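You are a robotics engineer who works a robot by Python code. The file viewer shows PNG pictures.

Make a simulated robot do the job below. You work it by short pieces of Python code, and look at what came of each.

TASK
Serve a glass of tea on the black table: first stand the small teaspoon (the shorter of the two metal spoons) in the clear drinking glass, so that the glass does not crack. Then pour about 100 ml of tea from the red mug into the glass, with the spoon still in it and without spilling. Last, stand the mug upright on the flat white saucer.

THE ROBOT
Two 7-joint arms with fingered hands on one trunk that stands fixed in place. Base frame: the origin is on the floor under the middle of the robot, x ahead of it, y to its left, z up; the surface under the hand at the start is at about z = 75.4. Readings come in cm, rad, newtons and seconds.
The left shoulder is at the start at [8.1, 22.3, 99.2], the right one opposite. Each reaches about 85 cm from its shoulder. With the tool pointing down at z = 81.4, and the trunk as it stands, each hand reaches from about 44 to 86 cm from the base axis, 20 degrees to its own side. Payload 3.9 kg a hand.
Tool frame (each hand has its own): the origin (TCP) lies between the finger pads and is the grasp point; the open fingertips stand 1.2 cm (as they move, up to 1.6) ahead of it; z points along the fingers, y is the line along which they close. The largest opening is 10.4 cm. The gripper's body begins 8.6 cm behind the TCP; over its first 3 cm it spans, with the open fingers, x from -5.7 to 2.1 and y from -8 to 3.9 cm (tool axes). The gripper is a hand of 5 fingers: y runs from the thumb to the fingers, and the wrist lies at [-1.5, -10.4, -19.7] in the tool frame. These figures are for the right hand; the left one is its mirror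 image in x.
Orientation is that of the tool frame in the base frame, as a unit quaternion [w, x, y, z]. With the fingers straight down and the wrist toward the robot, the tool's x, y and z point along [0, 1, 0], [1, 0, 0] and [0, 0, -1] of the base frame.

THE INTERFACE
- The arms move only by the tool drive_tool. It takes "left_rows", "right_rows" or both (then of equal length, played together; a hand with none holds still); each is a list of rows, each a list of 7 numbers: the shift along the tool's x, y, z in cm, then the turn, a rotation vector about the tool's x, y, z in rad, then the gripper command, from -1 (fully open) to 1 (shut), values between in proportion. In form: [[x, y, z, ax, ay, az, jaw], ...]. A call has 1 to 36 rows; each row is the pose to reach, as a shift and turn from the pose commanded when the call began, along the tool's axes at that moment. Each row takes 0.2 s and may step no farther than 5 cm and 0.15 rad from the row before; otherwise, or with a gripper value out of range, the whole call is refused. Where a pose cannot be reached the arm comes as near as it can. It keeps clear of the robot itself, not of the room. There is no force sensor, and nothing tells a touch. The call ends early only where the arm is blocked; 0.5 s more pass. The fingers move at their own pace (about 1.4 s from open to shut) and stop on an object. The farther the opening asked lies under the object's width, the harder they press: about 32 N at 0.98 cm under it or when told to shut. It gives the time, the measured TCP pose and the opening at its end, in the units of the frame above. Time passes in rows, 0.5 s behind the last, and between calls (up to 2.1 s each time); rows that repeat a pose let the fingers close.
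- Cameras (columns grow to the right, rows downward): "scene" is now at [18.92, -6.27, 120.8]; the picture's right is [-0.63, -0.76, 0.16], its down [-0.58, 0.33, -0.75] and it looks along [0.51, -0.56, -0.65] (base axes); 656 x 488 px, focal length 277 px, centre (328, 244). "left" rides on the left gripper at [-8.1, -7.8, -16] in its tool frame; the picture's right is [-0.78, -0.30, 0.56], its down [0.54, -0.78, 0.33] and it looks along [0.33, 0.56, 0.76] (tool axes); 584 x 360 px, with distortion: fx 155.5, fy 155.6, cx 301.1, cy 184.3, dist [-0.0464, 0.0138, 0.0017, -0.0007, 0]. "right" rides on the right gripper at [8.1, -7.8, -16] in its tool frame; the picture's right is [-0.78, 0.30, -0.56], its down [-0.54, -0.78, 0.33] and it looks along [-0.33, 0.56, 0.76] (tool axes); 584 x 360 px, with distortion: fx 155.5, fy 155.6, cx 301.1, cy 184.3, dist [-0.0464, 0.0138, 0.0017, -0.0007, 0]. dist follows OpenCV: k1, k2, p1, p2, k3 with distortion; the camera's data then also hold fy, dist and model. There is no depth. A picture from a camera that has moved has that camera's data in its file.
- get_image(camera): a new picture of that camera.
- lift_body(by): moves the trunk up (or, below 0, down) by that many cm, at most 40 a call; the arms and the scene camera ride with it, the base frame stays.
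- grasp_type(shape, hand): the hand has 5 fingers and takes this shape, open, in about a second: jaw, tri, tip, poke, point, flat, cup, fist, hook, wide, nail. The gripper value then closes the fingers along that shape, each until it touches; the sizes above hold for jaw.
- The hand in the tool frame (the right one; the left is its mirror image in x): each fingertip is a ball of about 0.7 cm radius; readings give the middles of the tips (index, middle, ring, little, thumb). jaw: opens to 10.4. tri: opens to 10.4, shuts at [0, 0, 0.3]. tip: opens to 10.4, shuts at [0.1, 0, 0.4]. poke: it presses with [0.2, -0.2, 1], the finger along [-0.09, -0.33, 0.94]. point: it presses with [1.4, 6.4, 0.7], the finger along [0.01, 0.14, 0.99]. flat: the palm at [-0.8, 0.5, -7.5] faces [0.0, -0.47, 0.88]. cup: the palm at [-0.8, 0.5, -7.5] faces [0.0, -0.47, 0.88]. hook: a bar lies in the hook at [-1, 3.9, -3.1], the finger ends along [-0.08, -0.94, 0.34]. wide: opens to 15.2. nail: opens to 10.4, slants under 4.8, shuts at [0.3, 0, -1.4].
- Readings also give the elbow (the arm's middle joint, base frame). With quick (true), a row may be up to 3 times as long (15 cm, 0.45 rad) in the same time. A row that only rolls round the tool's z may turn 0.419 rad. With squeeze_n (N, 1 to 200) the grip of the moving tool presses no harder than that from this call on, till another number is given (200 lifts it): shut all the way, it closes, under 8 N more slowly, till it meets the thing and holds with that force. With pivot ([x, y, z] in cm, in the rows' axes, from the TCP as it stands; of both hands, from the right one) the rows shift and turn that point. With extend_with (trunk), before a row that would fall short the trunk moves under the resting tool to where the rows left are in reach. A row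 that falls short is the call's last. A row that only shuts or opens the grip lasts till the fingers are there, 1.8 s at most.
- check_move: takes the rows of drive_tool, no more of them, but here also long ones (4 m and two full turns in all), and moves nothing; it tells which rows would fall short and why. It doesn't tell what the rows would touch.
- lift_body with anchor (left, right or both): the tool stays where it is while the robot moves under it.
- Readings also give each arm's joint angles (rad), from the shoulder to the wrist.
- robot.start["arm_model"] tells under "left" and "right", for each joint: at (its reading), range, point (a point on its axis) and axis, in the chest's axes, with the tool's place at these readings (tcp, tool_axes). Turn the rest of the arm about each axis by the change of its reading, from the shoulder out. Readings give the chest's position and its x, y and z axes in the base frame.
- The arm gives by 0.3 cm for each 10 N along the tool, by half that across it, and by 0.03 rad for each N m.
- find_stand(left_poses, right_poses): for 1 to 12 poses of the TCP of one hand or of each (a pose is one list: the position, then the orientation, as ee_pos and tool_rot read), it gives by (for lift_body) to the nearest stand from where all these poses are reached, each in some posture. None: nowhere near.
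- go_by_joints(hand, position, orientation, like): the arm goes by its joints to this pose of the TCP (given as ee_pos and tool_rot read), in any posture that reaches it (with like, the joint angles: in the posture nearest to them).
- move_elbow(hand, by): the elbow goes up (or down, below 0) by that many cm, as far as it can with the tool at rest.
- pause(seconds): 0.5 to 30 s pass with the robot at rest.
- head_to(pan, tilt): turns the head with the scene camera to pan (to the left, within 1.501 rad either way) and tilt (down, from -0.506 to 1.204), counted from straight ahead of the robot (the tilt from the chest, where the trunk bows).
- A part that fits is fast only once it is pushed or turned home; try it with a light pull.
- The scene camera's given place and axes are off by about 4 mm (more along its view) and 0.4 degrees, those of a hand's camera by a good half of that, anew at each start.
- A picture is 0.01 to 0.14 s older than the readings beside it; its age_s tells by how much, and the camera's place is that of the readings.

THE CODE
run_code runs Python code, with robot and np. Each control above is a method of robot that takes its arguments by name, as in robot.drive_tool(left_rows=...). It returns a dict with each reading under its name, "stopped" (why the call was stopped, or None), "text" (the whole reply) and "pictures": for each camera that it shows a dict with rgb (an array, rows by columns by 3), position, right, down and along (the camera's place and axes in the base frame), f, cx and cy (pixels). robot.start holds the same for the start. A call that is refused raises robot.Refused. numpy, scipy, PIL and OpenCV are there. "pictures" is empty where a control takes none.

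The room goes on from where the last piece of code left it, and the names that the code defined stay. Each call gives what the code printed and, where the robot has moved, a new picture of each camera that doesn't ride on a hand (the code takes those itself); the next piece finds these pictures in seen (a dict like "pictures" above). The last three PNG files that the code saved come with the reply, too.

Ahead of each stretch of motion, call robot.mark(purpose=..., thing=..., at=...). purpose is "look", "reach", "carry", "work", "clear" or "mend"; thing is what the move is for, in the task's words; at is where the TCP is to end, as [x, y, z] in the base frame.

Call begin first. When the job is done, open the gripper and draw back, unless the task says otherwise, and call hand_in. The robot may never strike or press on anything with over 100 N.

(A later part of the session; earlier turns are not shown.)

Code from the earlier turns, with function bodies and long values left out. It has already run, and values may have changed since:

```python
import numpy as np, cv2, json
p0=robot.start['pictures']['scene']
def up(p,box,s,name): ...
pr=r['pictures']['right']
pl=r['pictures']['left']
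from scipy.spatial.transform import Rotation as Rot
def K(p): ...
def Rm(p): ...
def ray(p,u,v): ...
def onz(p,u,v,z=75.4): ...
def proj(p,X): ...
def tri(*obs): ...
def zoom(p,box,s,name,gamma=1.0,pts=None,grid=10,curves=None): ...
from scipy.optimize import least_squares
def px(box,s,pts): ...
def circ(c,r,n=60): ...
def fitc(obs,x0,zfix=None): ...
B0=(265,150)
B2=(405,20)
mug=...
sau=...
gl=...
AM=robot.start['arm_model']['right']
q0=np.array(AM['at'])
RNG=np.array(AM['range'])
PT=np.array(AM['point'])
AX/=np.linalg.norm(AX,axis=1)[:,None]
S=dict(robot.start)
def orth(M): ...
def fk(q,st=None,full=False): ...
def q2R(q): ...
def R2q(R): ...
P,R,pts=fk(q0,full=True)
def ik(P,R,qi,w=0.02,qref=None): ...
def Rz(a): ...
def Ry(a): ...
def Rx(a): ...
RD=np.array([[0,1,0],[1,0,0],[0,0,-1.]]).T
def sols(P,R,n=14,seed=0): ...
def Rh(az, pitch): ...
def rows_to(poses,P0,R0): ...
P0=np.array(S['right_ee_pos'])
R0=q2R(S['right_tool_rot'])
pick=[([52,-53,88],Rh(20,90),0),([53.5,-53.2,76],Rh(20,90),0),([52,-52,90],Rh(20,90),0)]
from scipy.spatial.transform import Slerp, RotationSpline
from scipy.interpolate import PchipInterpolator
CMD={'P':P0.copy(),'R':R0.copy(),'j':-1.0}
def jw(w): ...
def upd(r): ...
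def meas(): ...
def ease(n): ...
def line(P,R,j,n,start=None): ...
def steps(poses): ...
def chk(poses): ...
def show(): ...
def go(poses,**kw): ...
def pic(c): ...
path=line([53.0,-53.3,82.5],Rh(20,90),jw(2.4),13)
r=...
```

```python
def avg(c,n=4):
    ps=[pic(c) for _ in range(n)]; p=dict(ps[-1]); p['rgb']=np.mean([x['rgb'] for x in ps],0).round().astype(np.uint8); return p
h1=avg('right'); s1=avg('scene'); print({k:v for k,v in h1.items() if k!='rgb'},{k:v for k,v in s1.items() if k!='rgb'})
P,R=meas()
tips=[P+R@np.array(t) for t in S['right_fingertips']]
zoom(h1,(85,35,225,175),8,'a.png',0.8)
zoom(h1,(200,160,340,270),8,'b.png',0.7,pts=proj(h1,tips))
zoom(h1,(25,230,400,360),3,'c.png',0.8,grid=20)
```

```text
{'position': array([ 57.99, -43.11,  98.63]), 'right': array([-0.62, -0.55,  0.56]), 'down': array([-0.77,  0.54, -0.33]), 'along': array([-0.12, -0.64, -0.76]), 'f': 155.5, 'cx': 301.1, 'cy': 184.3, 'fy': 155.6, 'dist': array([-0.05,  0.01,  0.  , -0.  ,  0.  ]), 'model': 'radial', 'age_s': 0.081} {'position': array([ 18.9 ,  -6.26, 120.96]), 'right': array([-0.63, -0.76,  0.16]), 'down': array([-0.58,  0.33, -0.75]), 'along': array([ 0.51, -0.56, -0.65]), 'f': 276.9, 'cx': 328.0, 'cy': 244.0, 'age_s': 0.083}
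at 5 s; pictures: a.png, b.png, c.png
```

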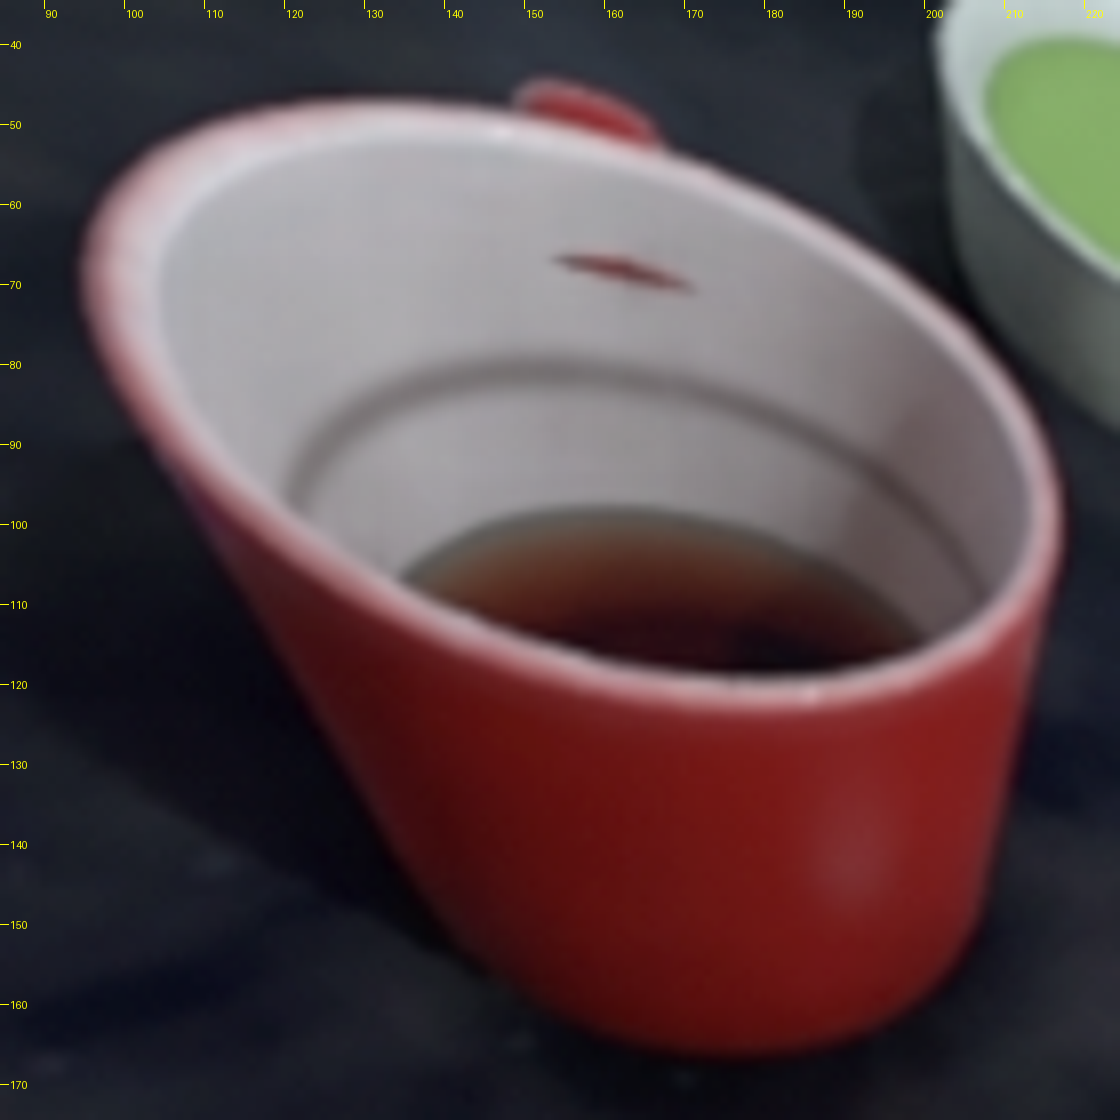

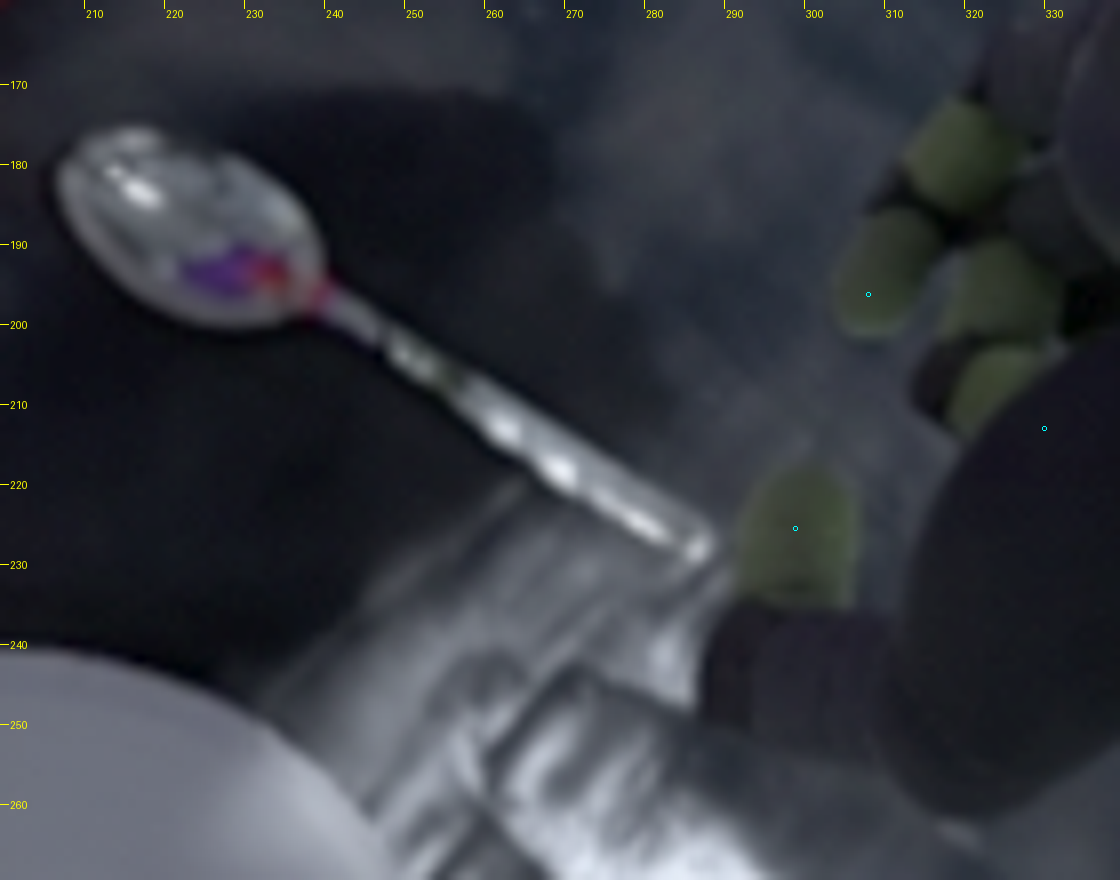

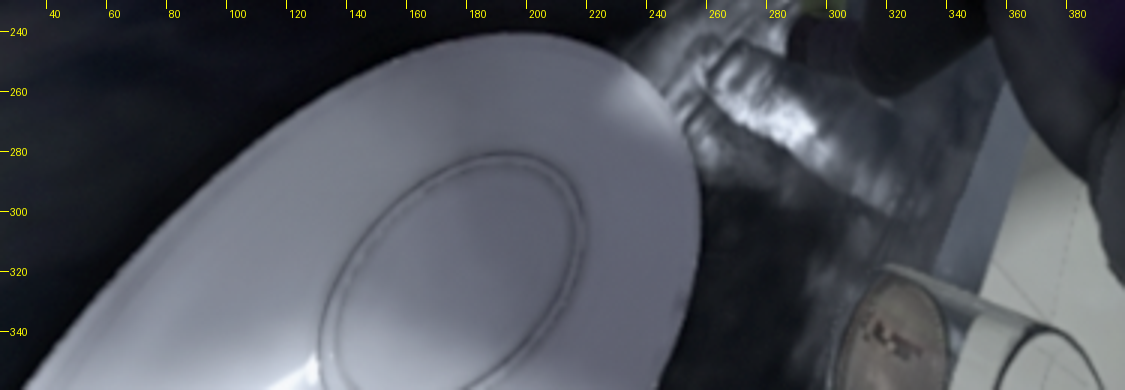

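```python
def adj(p,e):
    q=dict(p); M=Rm(p); q['position']=np.array(p['position'],float)+M.T@e[:3]
    M2=Rot.from_rotvec(np.radians(e[3:6])).as_matrix()@M; q['right'],q['down'],q['along']=M2; return q
p0['cam']='s';s1['cam']='s';pr['cam']='r';h1['cam']='r';pl['cam']='l'
A=(85,35);Bb=(200,160);Cc=(25,230)
mug_o=mug+[(h1,px(A,8,[(80,265),(110,185),(200,122),(350,97),(500,105),(700,160),(850,232),(980,340),(1050,450),(1063,530),(1010,630),(900,692),(750,714),(600,697),(400,628),(230,510),(120,380)]))]
sau_o=sau+[(h1,px(Cc,3,[(25,385),(110,280),(200,190),(300,110),(400,55),(510,32),(610,55),(675,120),(701,210),(690,300),(660,385)]))]
well_o=[(h1,px(Cc,3,[(320,360),(335,290),(400,205),(460,163),(510,153),(565,178),(585,230),(560,305),(480,380)])),
 (p0,px(B0,7,[(190,735),(220,695),(285,679),(360,705),(394,760),(370,800),(285,818),(215,785)])),
 (pl,px(B2,6,[(172,835),(205,783),(270,767),(335,785),(363,830),(330,878),(260,897),(200,880)]))]
gl_o=gl+[(h1,px(Cc,3,[(997,385),(1015,348),(1048,331),(1080,348),(1100,385)]))]
CIRC={'mug':(mug_o,[71,-49.5,85,4.1]),'sau':(sau_o,[53.5,-38.3,77.2,7.7]),'well':(well_o,[53.5,-38.3,76,3.3]),'gl':(gl_o,[35.3,-45.3,84.3,4])}
PTS={'end':([(p0,359.8,242),(pr,273.4,212),(pl,525,129.3),(h1,*px(Bb,8,[(712,553)])[0])],[51,-54,75.5]),
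 'tip':([(p0,315.6,217),(pr,277.9,175),(pl,458,113.6),(h1,*px(Bb,8,[(68,155)])[0])],[64,-49,76.5]),
 'neck':([(p0,329.5,223.2),(pr,277,188),(pl,478,116.5),(h1,*px(Bb,8,[(318,290)])[0])],[60,-51,76]),
 'mark':([(p0,*px(B0,7,[(261,179)])[0]),(pl,*px(B2,6,[(222,339)])[0]),(h1,*px(A,8,[(620,270)])[0])],[74,-51,83.5]),
 'leaf':([(p0,363,178),(pl,547,45),(h1,307,116.5)],[60,-59,88]),
 'corner':([(p0,*(186,190)),(pr,253,98.5),(pl,349,120)],[92,-25,75.4])}
PTS.pop('corner')
def cres(p,pts,c):
    cur=proj(p,circ(c[:3],c[3],241)); out=[]
    a=cur[:-1];d=cur[1:]-a;L=(d*d).sum(1)
    for u in pts:
        t=np.clip(((u-a)*d).sum(1)/L,0,1); e=u-(a+d*t[:,None]); i=np.argmin((e*e).sum(1))
        out.append((d[i,0]*e[i,1]-d[i,1]*e[i,0])/np.sqrt(L[i]))
    return out
def bundle(CIRC,PTS,extra=None):
    x0=np.r_[np.zeros(18),np.concatenate([v[1] for v in CIRC.values()]),np.concatenate([v[1] for v in PTS.values()])]
    sig=np.r_[.3,.3,.5,.3,.3,.3,[.18,.18,.25,.2,.2,.2]*2]
    def res(x):
        E={'s':x[:6],'r':x[6:12],'l':x[12:18]}; out=list(x[:18]/sig); k=18
        for n,(obs,_) in CIRC.items():
            for p,pts in obs: out+=[v/0.8 for v in cres(adj(p,E[p['cam']]),np.array(pts),x[k:k+4])]
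            k+=4
        for n,(obs,_) in PTS.items():
            for p,u,v in obs: out+=list((proj(adj(p,E[p['cam']]),x[k:k+3])[0]-[u,v])/0.8)
            k+=3
        if extra: out+=extra(E)
        return np.array(out)
    s=least_squares(res,x0,loss='soft_l1'); x=s.x; k=18; o={}
    for n in CIRC: o[n]=x[k:k+4];k+=4
    for n in PTS: o[n]=x[k:k+3];k+=3
    print('rms',np.std(s.fun)); return {'s':x[:6],'r':x[6:12],'l':x[12:18]},o
tip_obs=[(h1,tips[0],px(Bb,8,[(871,297)])[0]),(h1,tips[4],px(Bb,8,[(800,523)])[0])]
def extra(E): return [v/0.8 for p,X,uv in tip_obs for v in proj(adj(p,E[p['cam']]),X)[0]-uv]
E,O=bundle(CIRC,PTS,extra); print(E); print(O)
H1=adj(h1,E['r'])
print('inner',fitc([(H1,px(A,8,[(157,290),(190,215),(270,165),(400,143),(550,157),(750,215),(900,300),(1000,410),(1032,510),(990,610),(880,665),(750,678),(600,660),(400,580),(260,475),(185,380)]))],[71,-49.5,85,3.6],zfix=O['mug'][2]-0.1))
tea=px(A,8,[(400,580),(460,535),(530,512),(610,505),(700,517),(800,555),(880,600),(925,640)])
for z in (79.5,80,80.5,81):
    print(z,[round(float(np.linalg.norm(onz(H1,u,v,z)[:2]-O['mug'][:2])),2) for u,v in tea])
for z in (75.5,75.8,76.1):
    print(z,[onz(H1,*uv,z)[:2] for uv in px(Bb,8,[(712,553),(680,505),(660,550),(600,455),(575,495),(480,385),(462,415),(370,305),(355,330)])])
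```

```text
rms 0.6910807860299109
{'s': array([ 0.21, -0.14,  0.22,  0.32, -0.16,  0.22]), 'r': array([ 0.01, -0.18, -0.45,  0.52,  0.33, -0.12]), 'l': array([-0.03, -0.08, -0.05, -0.02, -0.02,  0.18])}
{'mug': array([ 71.23, -49.93,  84.56,   4.13]), 'sau': array([ 53.22, -38.32,  77.29,   7.61]), 'well': array([ 53.27, -38.31,  75.89,   3.42]), 'gl': array([ 34.98, -45.2 ,  84.47,   3.93]), 'end': array([ 50.62, -53.94,  75.65]), 'tip': array([ 64.11, -49.49,  76.15]), 'neck': array([ 59.71, -51.16,  76.37]), 'mark': array([ 74.18, -51.17,  83.47]), 'leaf': array([ 62.13, -61.65,  86.38])}
inner (array([ 71.25, -49.97,  85.  ,   3.69]), np.float64(0.047014830080518565))
79.5 [3.37, 3.3, 3.24, 3.2, 3.13, 3.03, 3.14, 3.23]
80 [3.16, 2.98, 2.85, 2.76, 2.68, 2.62, 2.83, 3.02]
80.5 [2.99, 2.69, 2.47, 2.32, 2.22, 2.23, 2.56, 2.84]
81 [2.88, 2.46, 2.13, 1.89, 1.76, 1.87, 2.34, 2.73]
75.5 [array([ 50.53, -54.04]), array([ 51.74, -54.21]), array([ 51.43, -53.22]), array([ 53.7, -53.6]), array([ 53.5 , -52.63]), array([ 56.4 , -52.66]), array([ 56.2 , -51.98]), array([ 58.95, -52.05]), array([ 58.76, -51.51])]
75.8 [array([ 50.63, -53.9 ]), array([ 51.82, -54.06]), array([ 51.51, -53.09]), array([ 53.76, -53.46]), array([ 53.56, -52.51]), array([ 56.42, -52.53]), array([ 56.23, -51.87]), array([ 58.94, -51.93]), array([ 58.75, -51.4 ])]
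76.1 [array([ 50.72, -53.76]), array([ 51.9 , -53.92]), array([ 51.6 , -52.96]), array([ 53.81, -53.32]), array([ 53.62, -52.39]), array([ 56.45, -52.41]), array([ 56.25, -51.75]), array([ 58.93, -51.82]), array([ 58.74, -51.29])]
at 5 s; pictures: none, as the robot has not moved
```

```python
r=go(line([52.45,-53.4,75.15],Rh(17,90),jw(2.4),7))
h2=avg('right',3); s2=avg('scene',3); h2['cam']='r'; s2['cam']='s'
P,R=meas(); tips=[P+R@np.array(t) for t in S['right_fingertips']]
H2=adj(h2,E['r'])
zoom(h2,(190,140,340,260),8,'a.png',0.7,pts=list(proj(H2,[tips[0],tips[4],O['end'],O['neck'],O['tip'],(tips[0]+tips[4])/2+[0,0,-0.9]])))
zoom(s2,(300,190,400,270),10,'b.png',0.6)
zoom(h2,(0,0,584,360),2,'c.png',0.7,grid=50)
```

```text
t 6.8 stopped None P [ 52.29 -53.28  75.27] errP [-0.16  0.12  0.12] errR [-0.32 -0.16  0.14] open 2.48
 tips [[0.31, 1.91, -1.42], [-0.93, -0.47, -4.67], [-2.51, -0.67, -5.41], [-3.63, -0.72, -6.01], [0.27, -1.95, -1.44]]
 q [-0.539, 2.101, 0.356, 1.689, -1.939, 1.176, -1.215] elbow [21.68, -50.31, 109.78] chest [4.45, -0.17, 99.97]
at 7 s; pictures: scene, a.png, b.png, c.png
```

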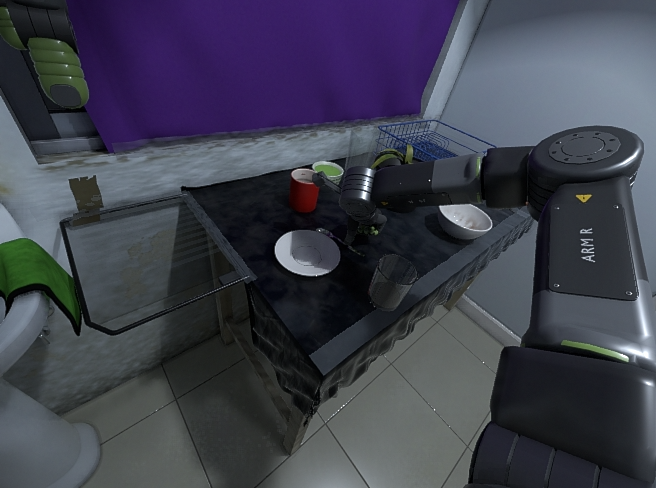

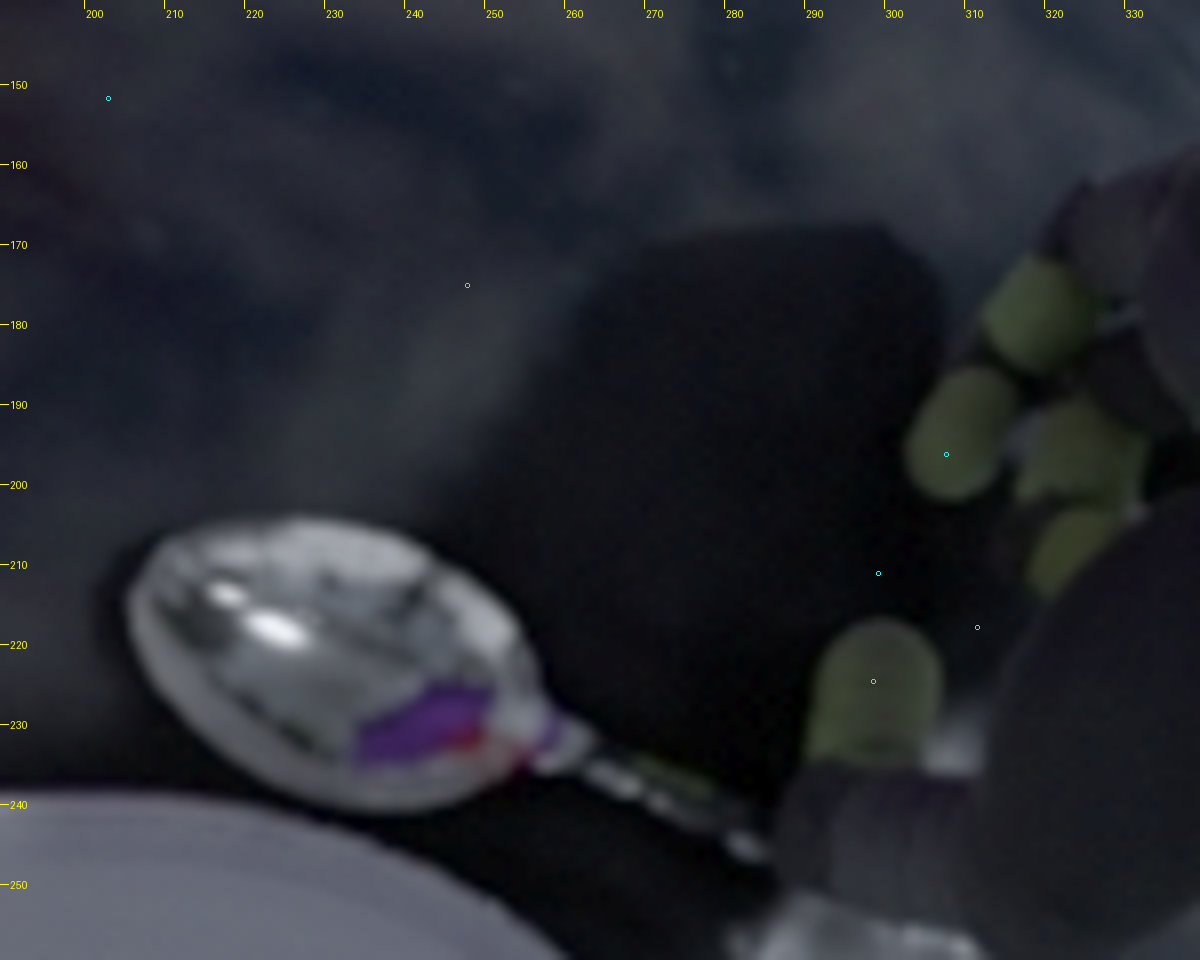

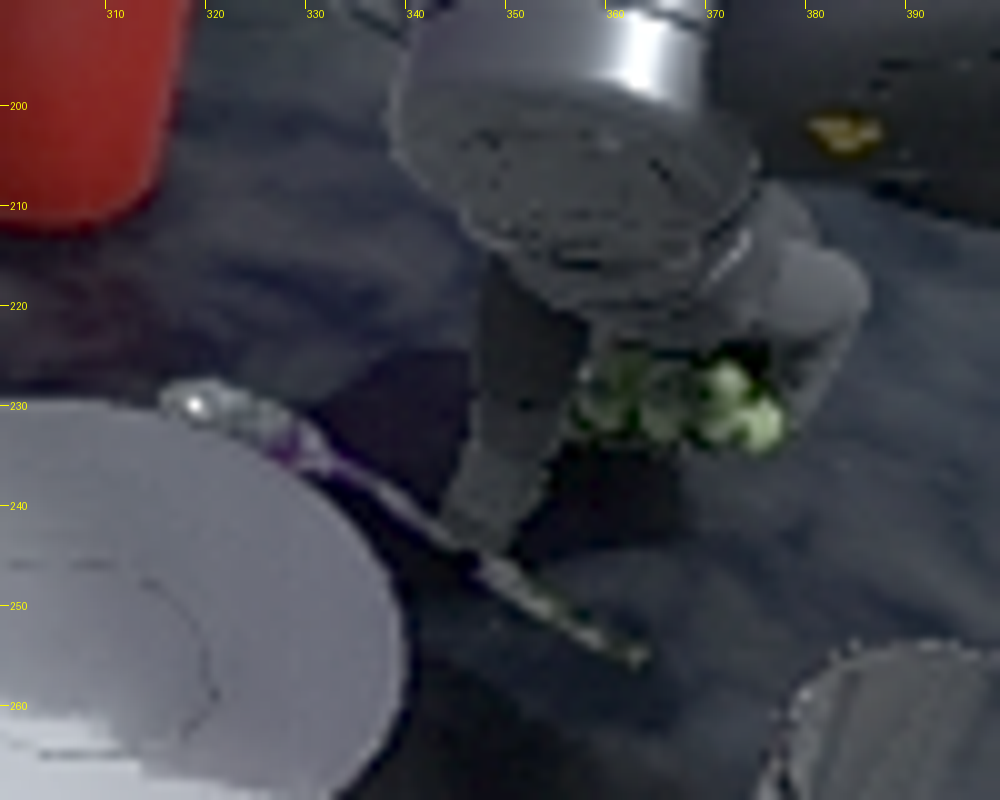

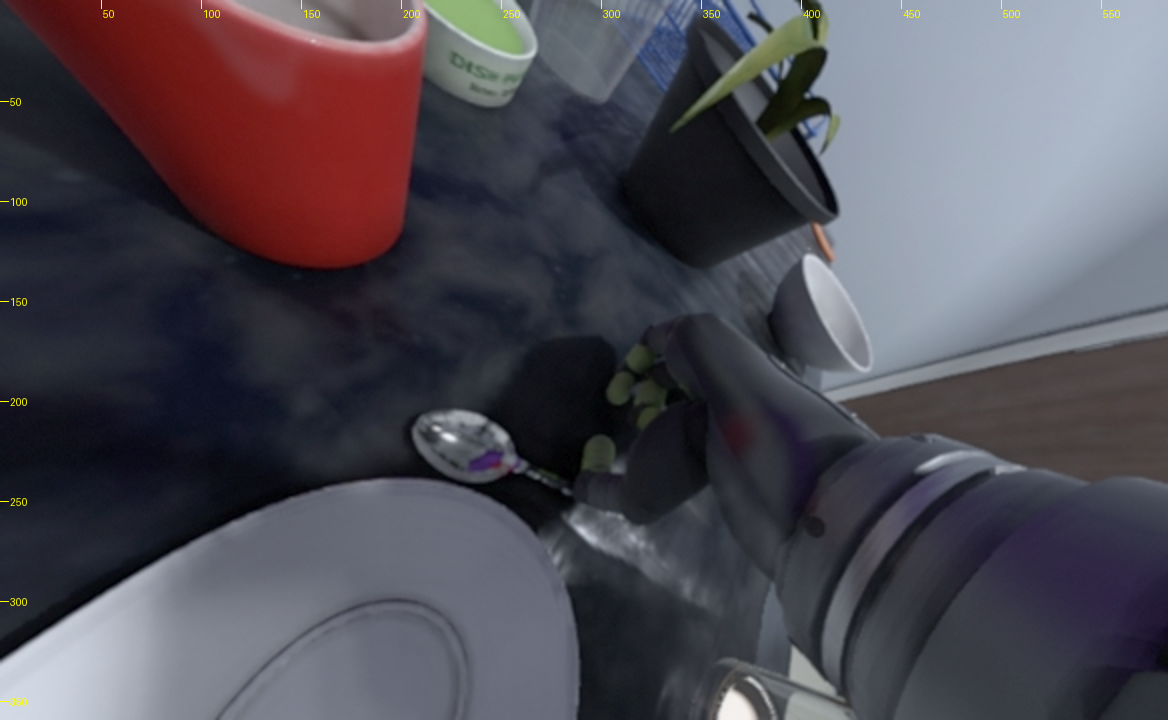

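```python
S2=adj(s2,E['s'])
b1=(190,140);b2=(300,190)
print('tip',tri((H2,*px(b1,8,[(135,575)])[0]),(S2,*px(b2,10,[(160,397)])[0])))
print('neck',tri((H2,*px(b1,8,[(545,738)])[0]),(S2,*px(b2,10,[(318,458)])[0])))
print('end',onz(S2,*px(b2,10,[(648,660)])[0],75.65))
for z in (75.7,76.0,76.3): print(z,[onz(H2,*uv,z)[:2] for uv in px(b1,8,[(135,575),(545,738),(650,785),(750,835)])])
zoom(s2,(265,150,425,320),7,'a.png',0.7,curves=[proj(S2,circ(O[n][:3],O[n][3])) for n in('mug','sau','well','gl')],pts=proj(S2,[tips[0],tips[4],O['end'],O['tip']]))
zoom(h2,(0,0,584,360),2,'c.png',0.7,grid=50,curves=[proj(H2,circ(O[n][:3],O[n][3])) for n in('mug','sau','well')])
print(r['text'])
```

```text
tip (array([ 59.54, -45.89,  76.06]), [0.12, 0.12])
neck (array([ 55.08, -47.45,  76.79]), [0.19, 0.19])
end [ 46.18 -50.69  75.65]
75.7 [array([ 59.5 , -46.05]), array([ 54.76, -47.94]), array([ 53.3 , -48.45]), array([ 51.76, -48.92])]
76.0 [array([ 59.47, -45.99]), array([ 54.82, -47.86]), array([ 53.38, -48.36]), array([ 51.88, -48.81])]
76.3 [array([ 59.44, -45.94]), array([ 54.88, -47.77]), array([ 53.47, -48.26]), array([ 51.99, -48.71])]
time_s: 6.8
left_ee_pos: [43.12, -6.99, 115.44]
left_tool_rot: [-0.002, 0.706, 0.708, 0.0]
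left_opening: 10.36
left_shape: jaw
left_fingertips: [[-0.64, 5.76, 0.29], [1.12, 5.98, 0.41], [2.82, 6.07, 0.02], [4.31, 5.75, -1.92], [0.03, -5.93, 0.28]]
left_joint angles: [2.492, 0.012, -1.119, 1.354, 1.489, -2.018, 1.33]
left_elbow: [33.26, 20.9, 120.08]
right_ee_pos: [52.29, -53.28, 75.27]
right_tool_rot: [0.003, 0.989, 0.149, 0.001]
right_opening: 2.48
right_shape: nail
right_fingertips: [[0.31, 1.91, -1.42], [-0.93, -0.47, -4.67], [-2.51, -0.67, -5.41], [-3.63, -0.72, -6.01], [0.27, -1.95, -1.44]]
right_joint angles: [-0.539, 2.101, 0.356, 1.689, -1.939, 1.176, -1.215]
right_elbow: [21.68, -50.31, 109.78]
right joints allow a turn about the tool's z of: [1.92, -1.222]
trunk travel left (down, up): [-12.5, 26.6]
chest position: [4.45, -0.17, 99.97]
chest axes: [[0.967, 0.0006, -0.2548], [0.0, 1.0, 0.0023], [0.2548, -0.0023, 0.967]]
head pan, tilt: [-0.71, 0.52]
at 7 s; pictures: a.png, c.png
```

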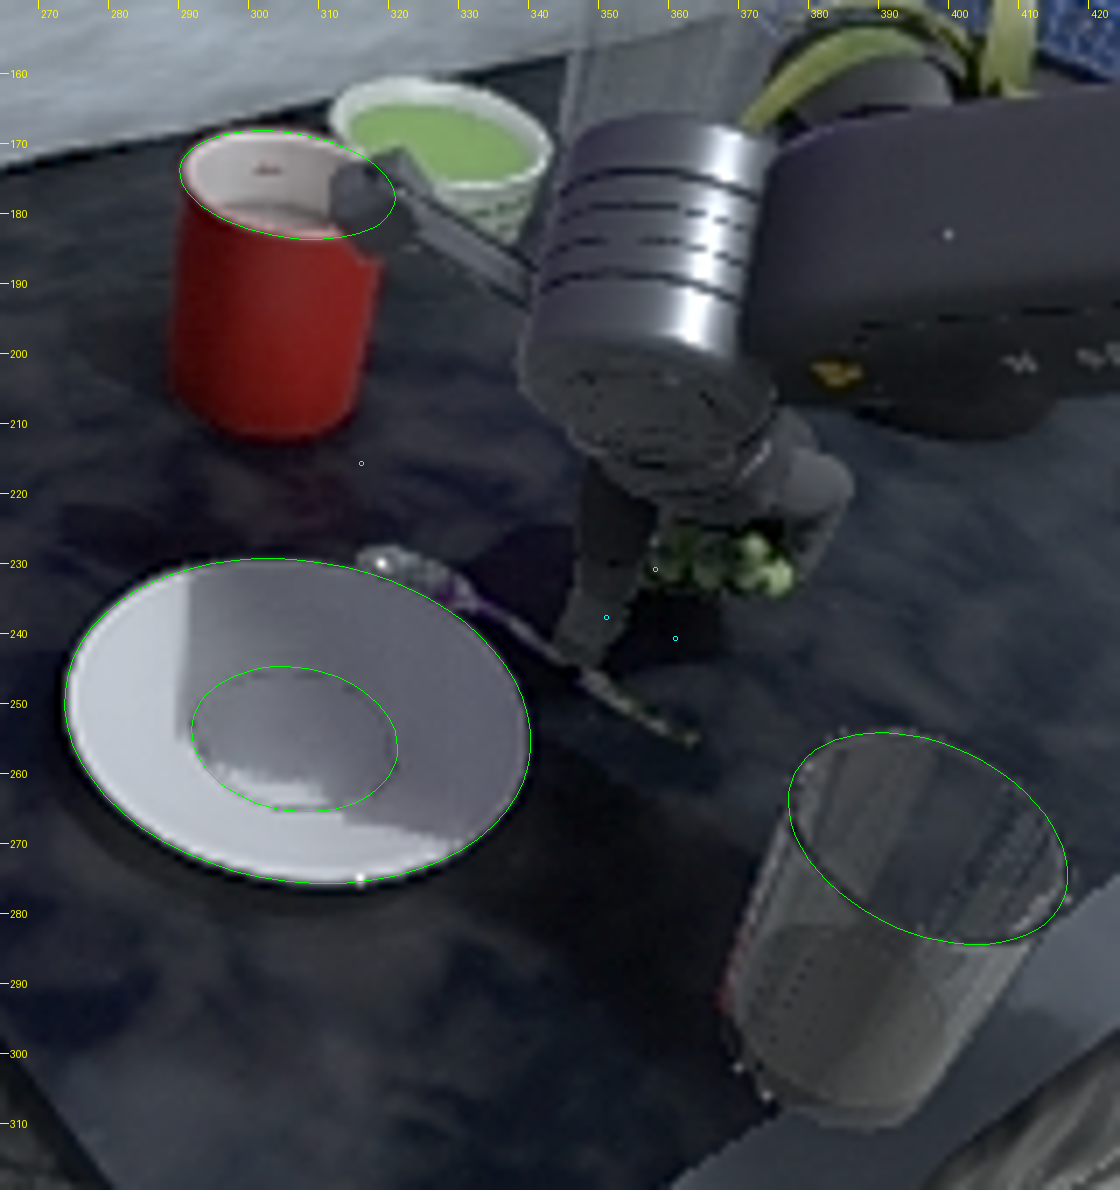

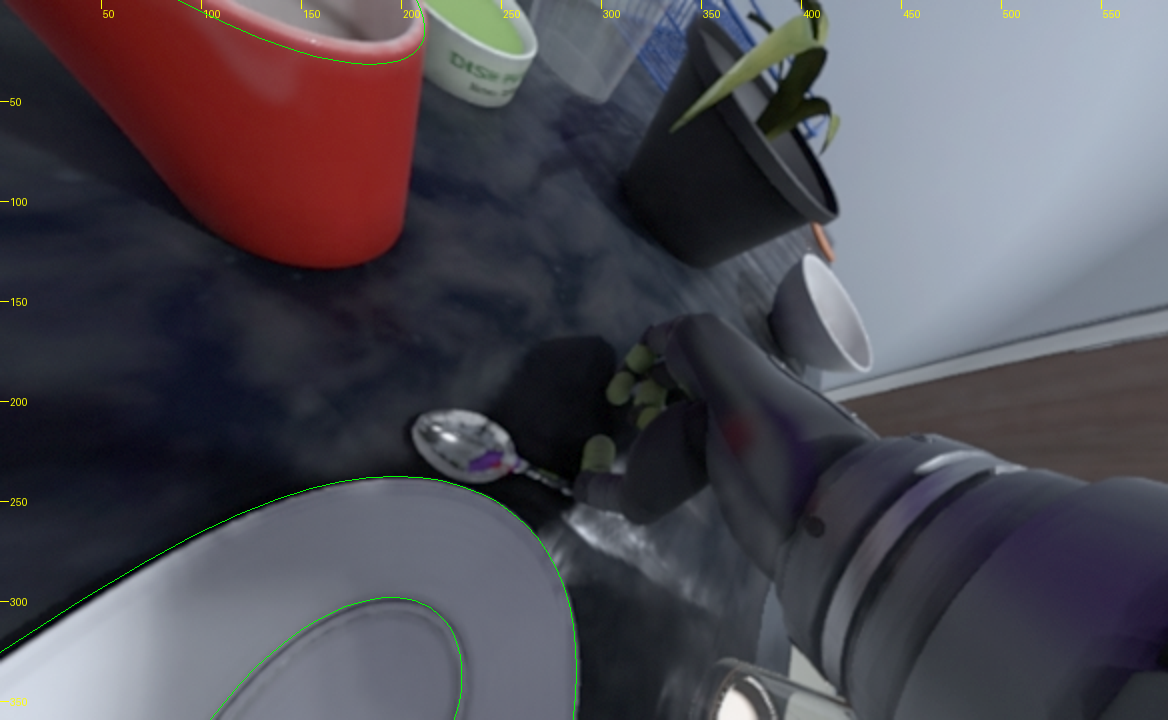

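```python
def spline(wps,n,start=None,times=None):
    a=start or (CMD['P'],CMD['R'],CMD['j']); W=[a]+list(wps)
    Ps=np.array([w[0] for w in W],float); Rs=Rot.from_matrix([w[1] for w in W])
    if times is None:
        d=np.maximum(np.linalg.norm(np.diff(Ps,axis=0),axis=1)/5,(Rs[:-1].inv()*Rs[1:]).magnitude()/0.15); times=np.r_[0,np.cumsum(np.maximum(d,1e-3)**0.8)]
    times=np.array(times,float)/times[-1]
    fp=PchipInterpolator(times,Ps); fj=PchipInterpolator(times,[w[2] for w in W])
    qs=Rs.as_quat()
    for i in range(1,len(qs)):
        if qs[i]@qs[i-1]<0: qs[i]*=-1
    fq=PchipInterpolator(times,qs)
    return [(fp(s),Rot.from_quat(fq(s)).as_matrix(),float(np.clip(fj(s),-1,1))) for s in np.minimum(ease(n),1)]
j=jw(2.4); Rg=Rh(18,90)
robot.mark(purpose='mend',thing='small teaspoon',at=[48.0,-50.1,75.2])
path=spline([([52.1,-53.15,77.4],Rg,j),([48.5,-50.45,77.4],Rg,j),([48.0,-50.1,75.2],Rg,j)],9)
r=go(path)
h3=avg('right',3); s3=avg('scene',3); h3['cam']='r'; s3['cam']='s'
P,R=meas(); tips=[P+R@np.array(t) for t in S['right_fingertips']]
H3=adj(h3,E['r'])
zoom(h3,(190,140,340,260),8,'a.png',0.7,pts=list(proj(H3,[tips[0],tips[4],[46.15,-50.65,75.65],[59.5,-45.95,76.1],(tips[0]+tips[4])/2+[0,0,-0.9]])))
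zoom(s3,(300,200,400,280),10,'b.png',0.6)
zoom(h3,(0,0,584,360),2,'c.png',0.7,grid=50)
```

```text
t 9.0 stopped None P [ 47.98 -49.87  75.38] errP [-0.02  0.23  0.18] errR [-0.13  0.1   0.06] open 2.48
 tips [[0.31, 1.91, -1.42], [-0.93, -0.47, -4.67], [-2.51, -0.67, -5.41], [-3.63, -0.72, -6.01], [0.27, -1.95, -1.44]]
 q [-0.442, 2.012, 0.318, 1.916, -2.035, 1.293, -1.108] elbow [18.72, -51.7, 109.37] chest [4.29, -0.28, 100.29]
at 9 s; pictures: scene, a.png, b.png, c.png
```

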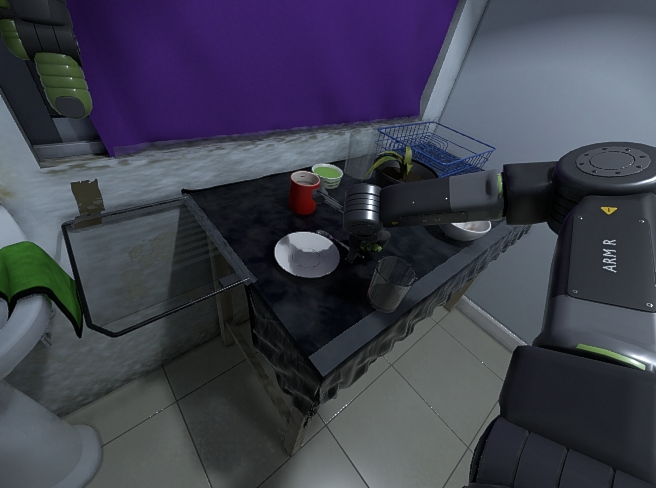

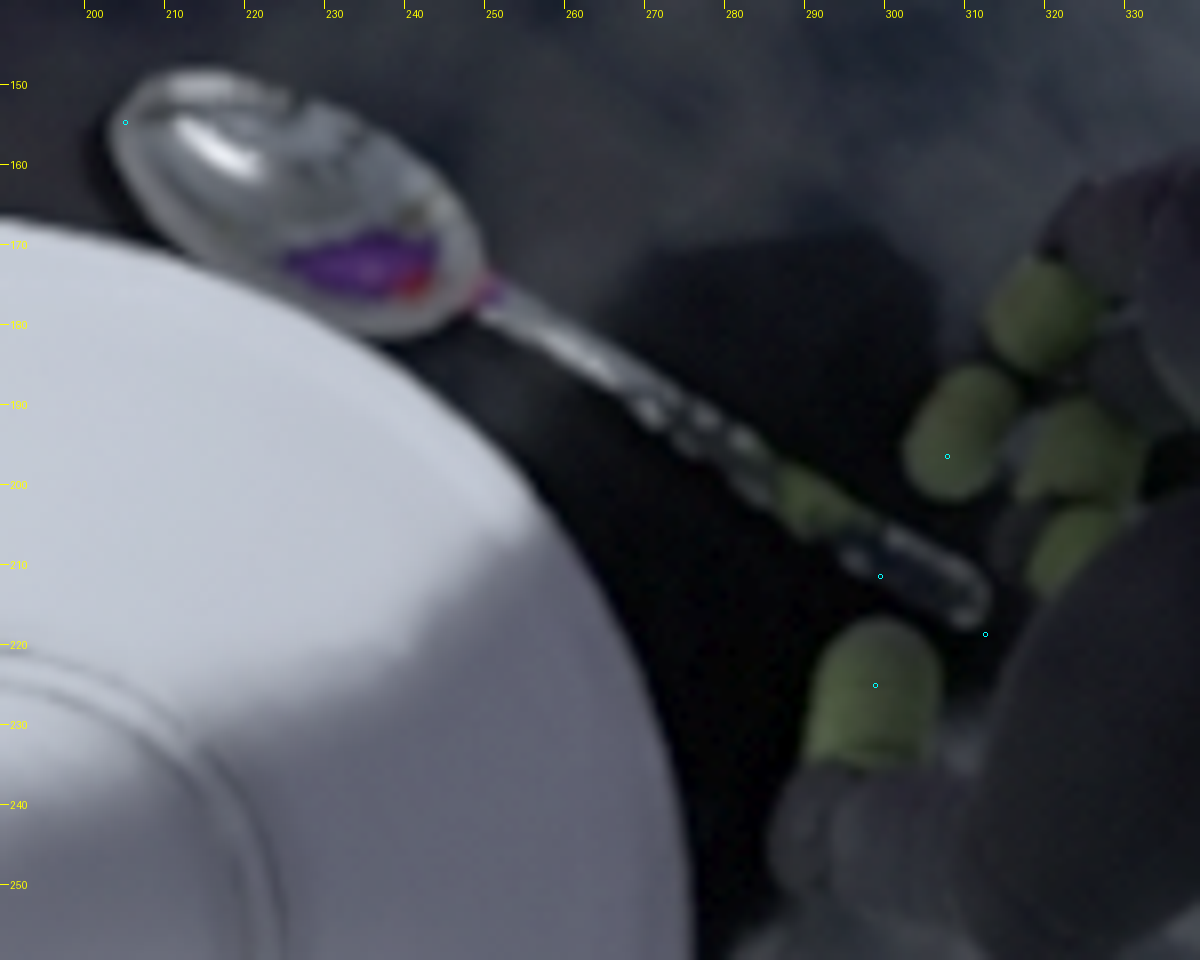

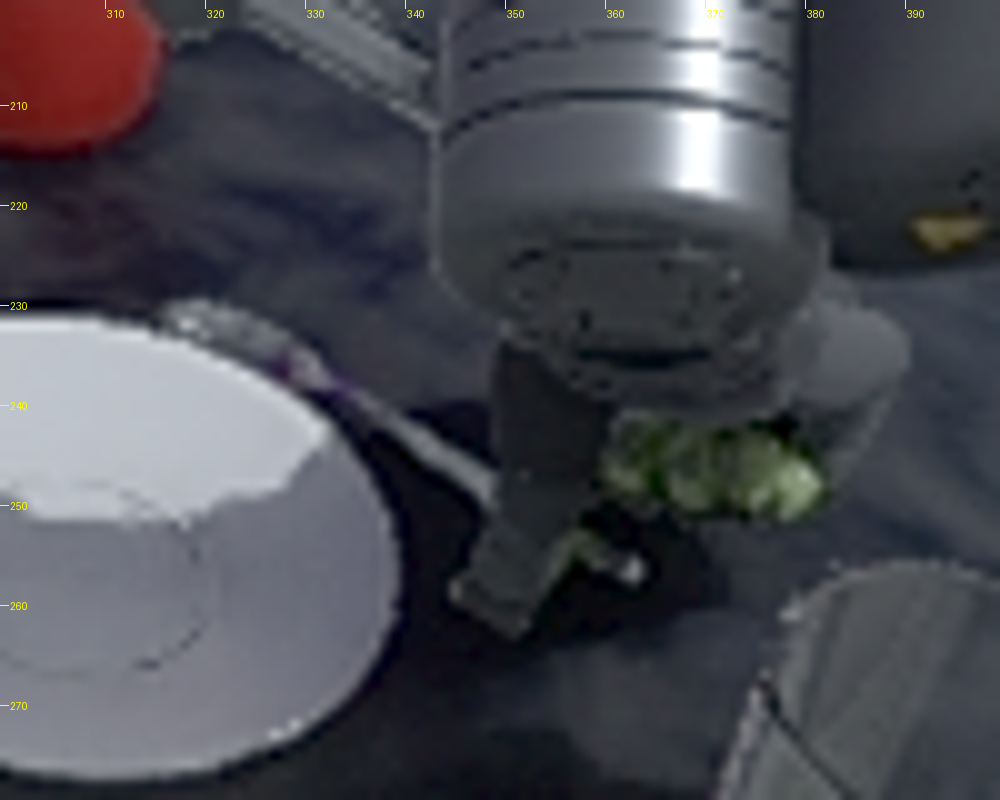

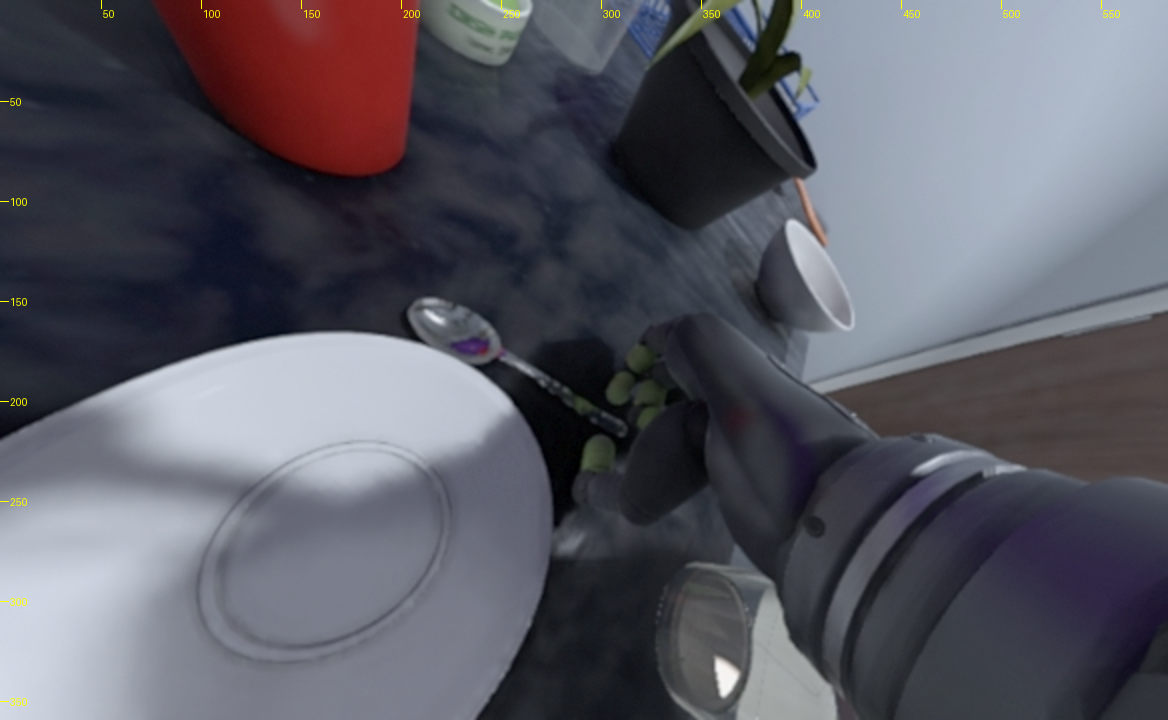

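```python
robot.mark(purpose='reach',thing='small teaspoon',at=[48.1,-50.25,74.6])
Pg=np.array([48.1,-50.38,74.35])
r=go(line(Pg,Rg,j,3))
r=go([(Pg,Rg,1.0)],squeeze_n=8)
h4=avg('right',3); h4['cam']='r'
P,R=meas(); tips=[P+R@np.array(t) for t in S['right_fingertips']]
H4=adj(h4,E['r'])
zoom(h4,(190,135,340,255),8,'a.png',0.6,pts=list(proj(H4,[tips[0],tips[4]])))
```

```text
t 10.1 stopped None P [ 48.02 -50.29  74.64] errP [-0.08  0.09  0.29] errR [-0.11 -0.02  0.06] open 2.48
 tips [[0.31, 1.91, -1.42], [-0.93, -0.47, -4.67], [-2.51, -0.67, -5.41], [-3.63, -0.72, -6.01], [0.27, -1.95, -1.44]]
 q [-0.466, 2.014, 0.316, 1.902, -2.046, 1.272, -1.101] elbow [18.73, -51.5, 109.07] chest [4.24, -0.25, 100.3]
t 10.9 stopped None P [ 48.   -50.28  74.71] errP [-0.1   0.1   0.36] errR [-0.11 -0.02  0.06] open 1.26
 tips [[0.3, 1.15, -1.36], [-0.93, -0.47, -4.67], [-2.51, -0.67, -5.41], [-3.63, -0.72, -6.01], [0.13, -1.37, -1.48]]
 q [-0.464, 2.014, 0.316, 1.902, -2.044, 1.272, -1.103] elbow [19.15, -51.73, 108.97] chest [4.25, -0.25, 100.29]
at 11 s; pictures: scene, a.png
```

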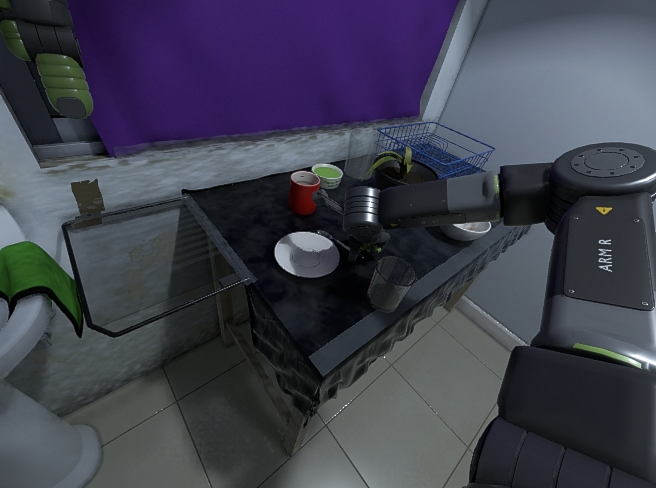

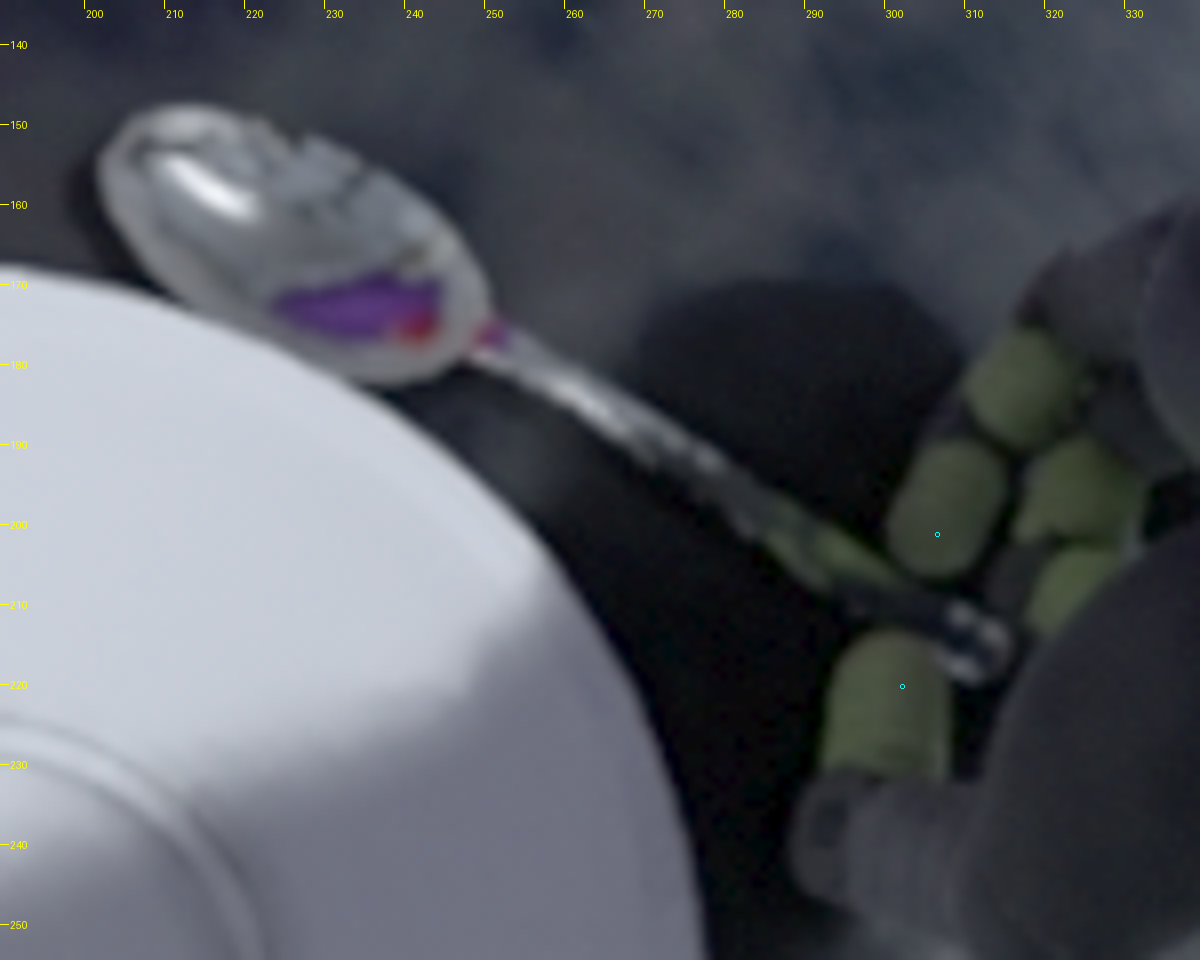

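```python
robot.mark(purpose='carry',thing='small teaspoon',at=[33.5,-46.0,87.0])
r=go([(Pg+[0,-0.04*k,0.8*k],Rg,1.0) for k in range(1,7)])
h5=avg('right',3); h5['cam']='r'; s5=avg('scene',3); s5['cam']='s'
P,R=meas(); tips=[P+R@np.array(t) for t in S['right_fingertips']]
H5=adj(h5,E['r'])
zoom(h5,(190,135,340,255),8,'a.png',0.6,pts=list(proj(H5,[tips[0],tips[4]])))
zoom(s5,(300,190,400,280),10,'b.png',0.6)
```

```text
t 12.6 stopped None P [ 48.03 -50.45  79.28] errP [-0.07  0.17  0.13] errR [-0.13  0.1   0.06] open 0.26
 tips [[0.35, 0.56, -1.46], [-0.9, -0.28, -5.8], [-2.48, -0.58, -6.42], [-3.7, -0.67, -7.04], [0.34, -1.31, -1.52]]
 q [-0.311, 2.0, 0.302, 1.913, -1.97, 1.354, -1.206] elbow [17.36, -51.93, 110.44] chest [4.28, -0.28, 100.29]
at 13 s; pictures: scene, a.png, b.png
```

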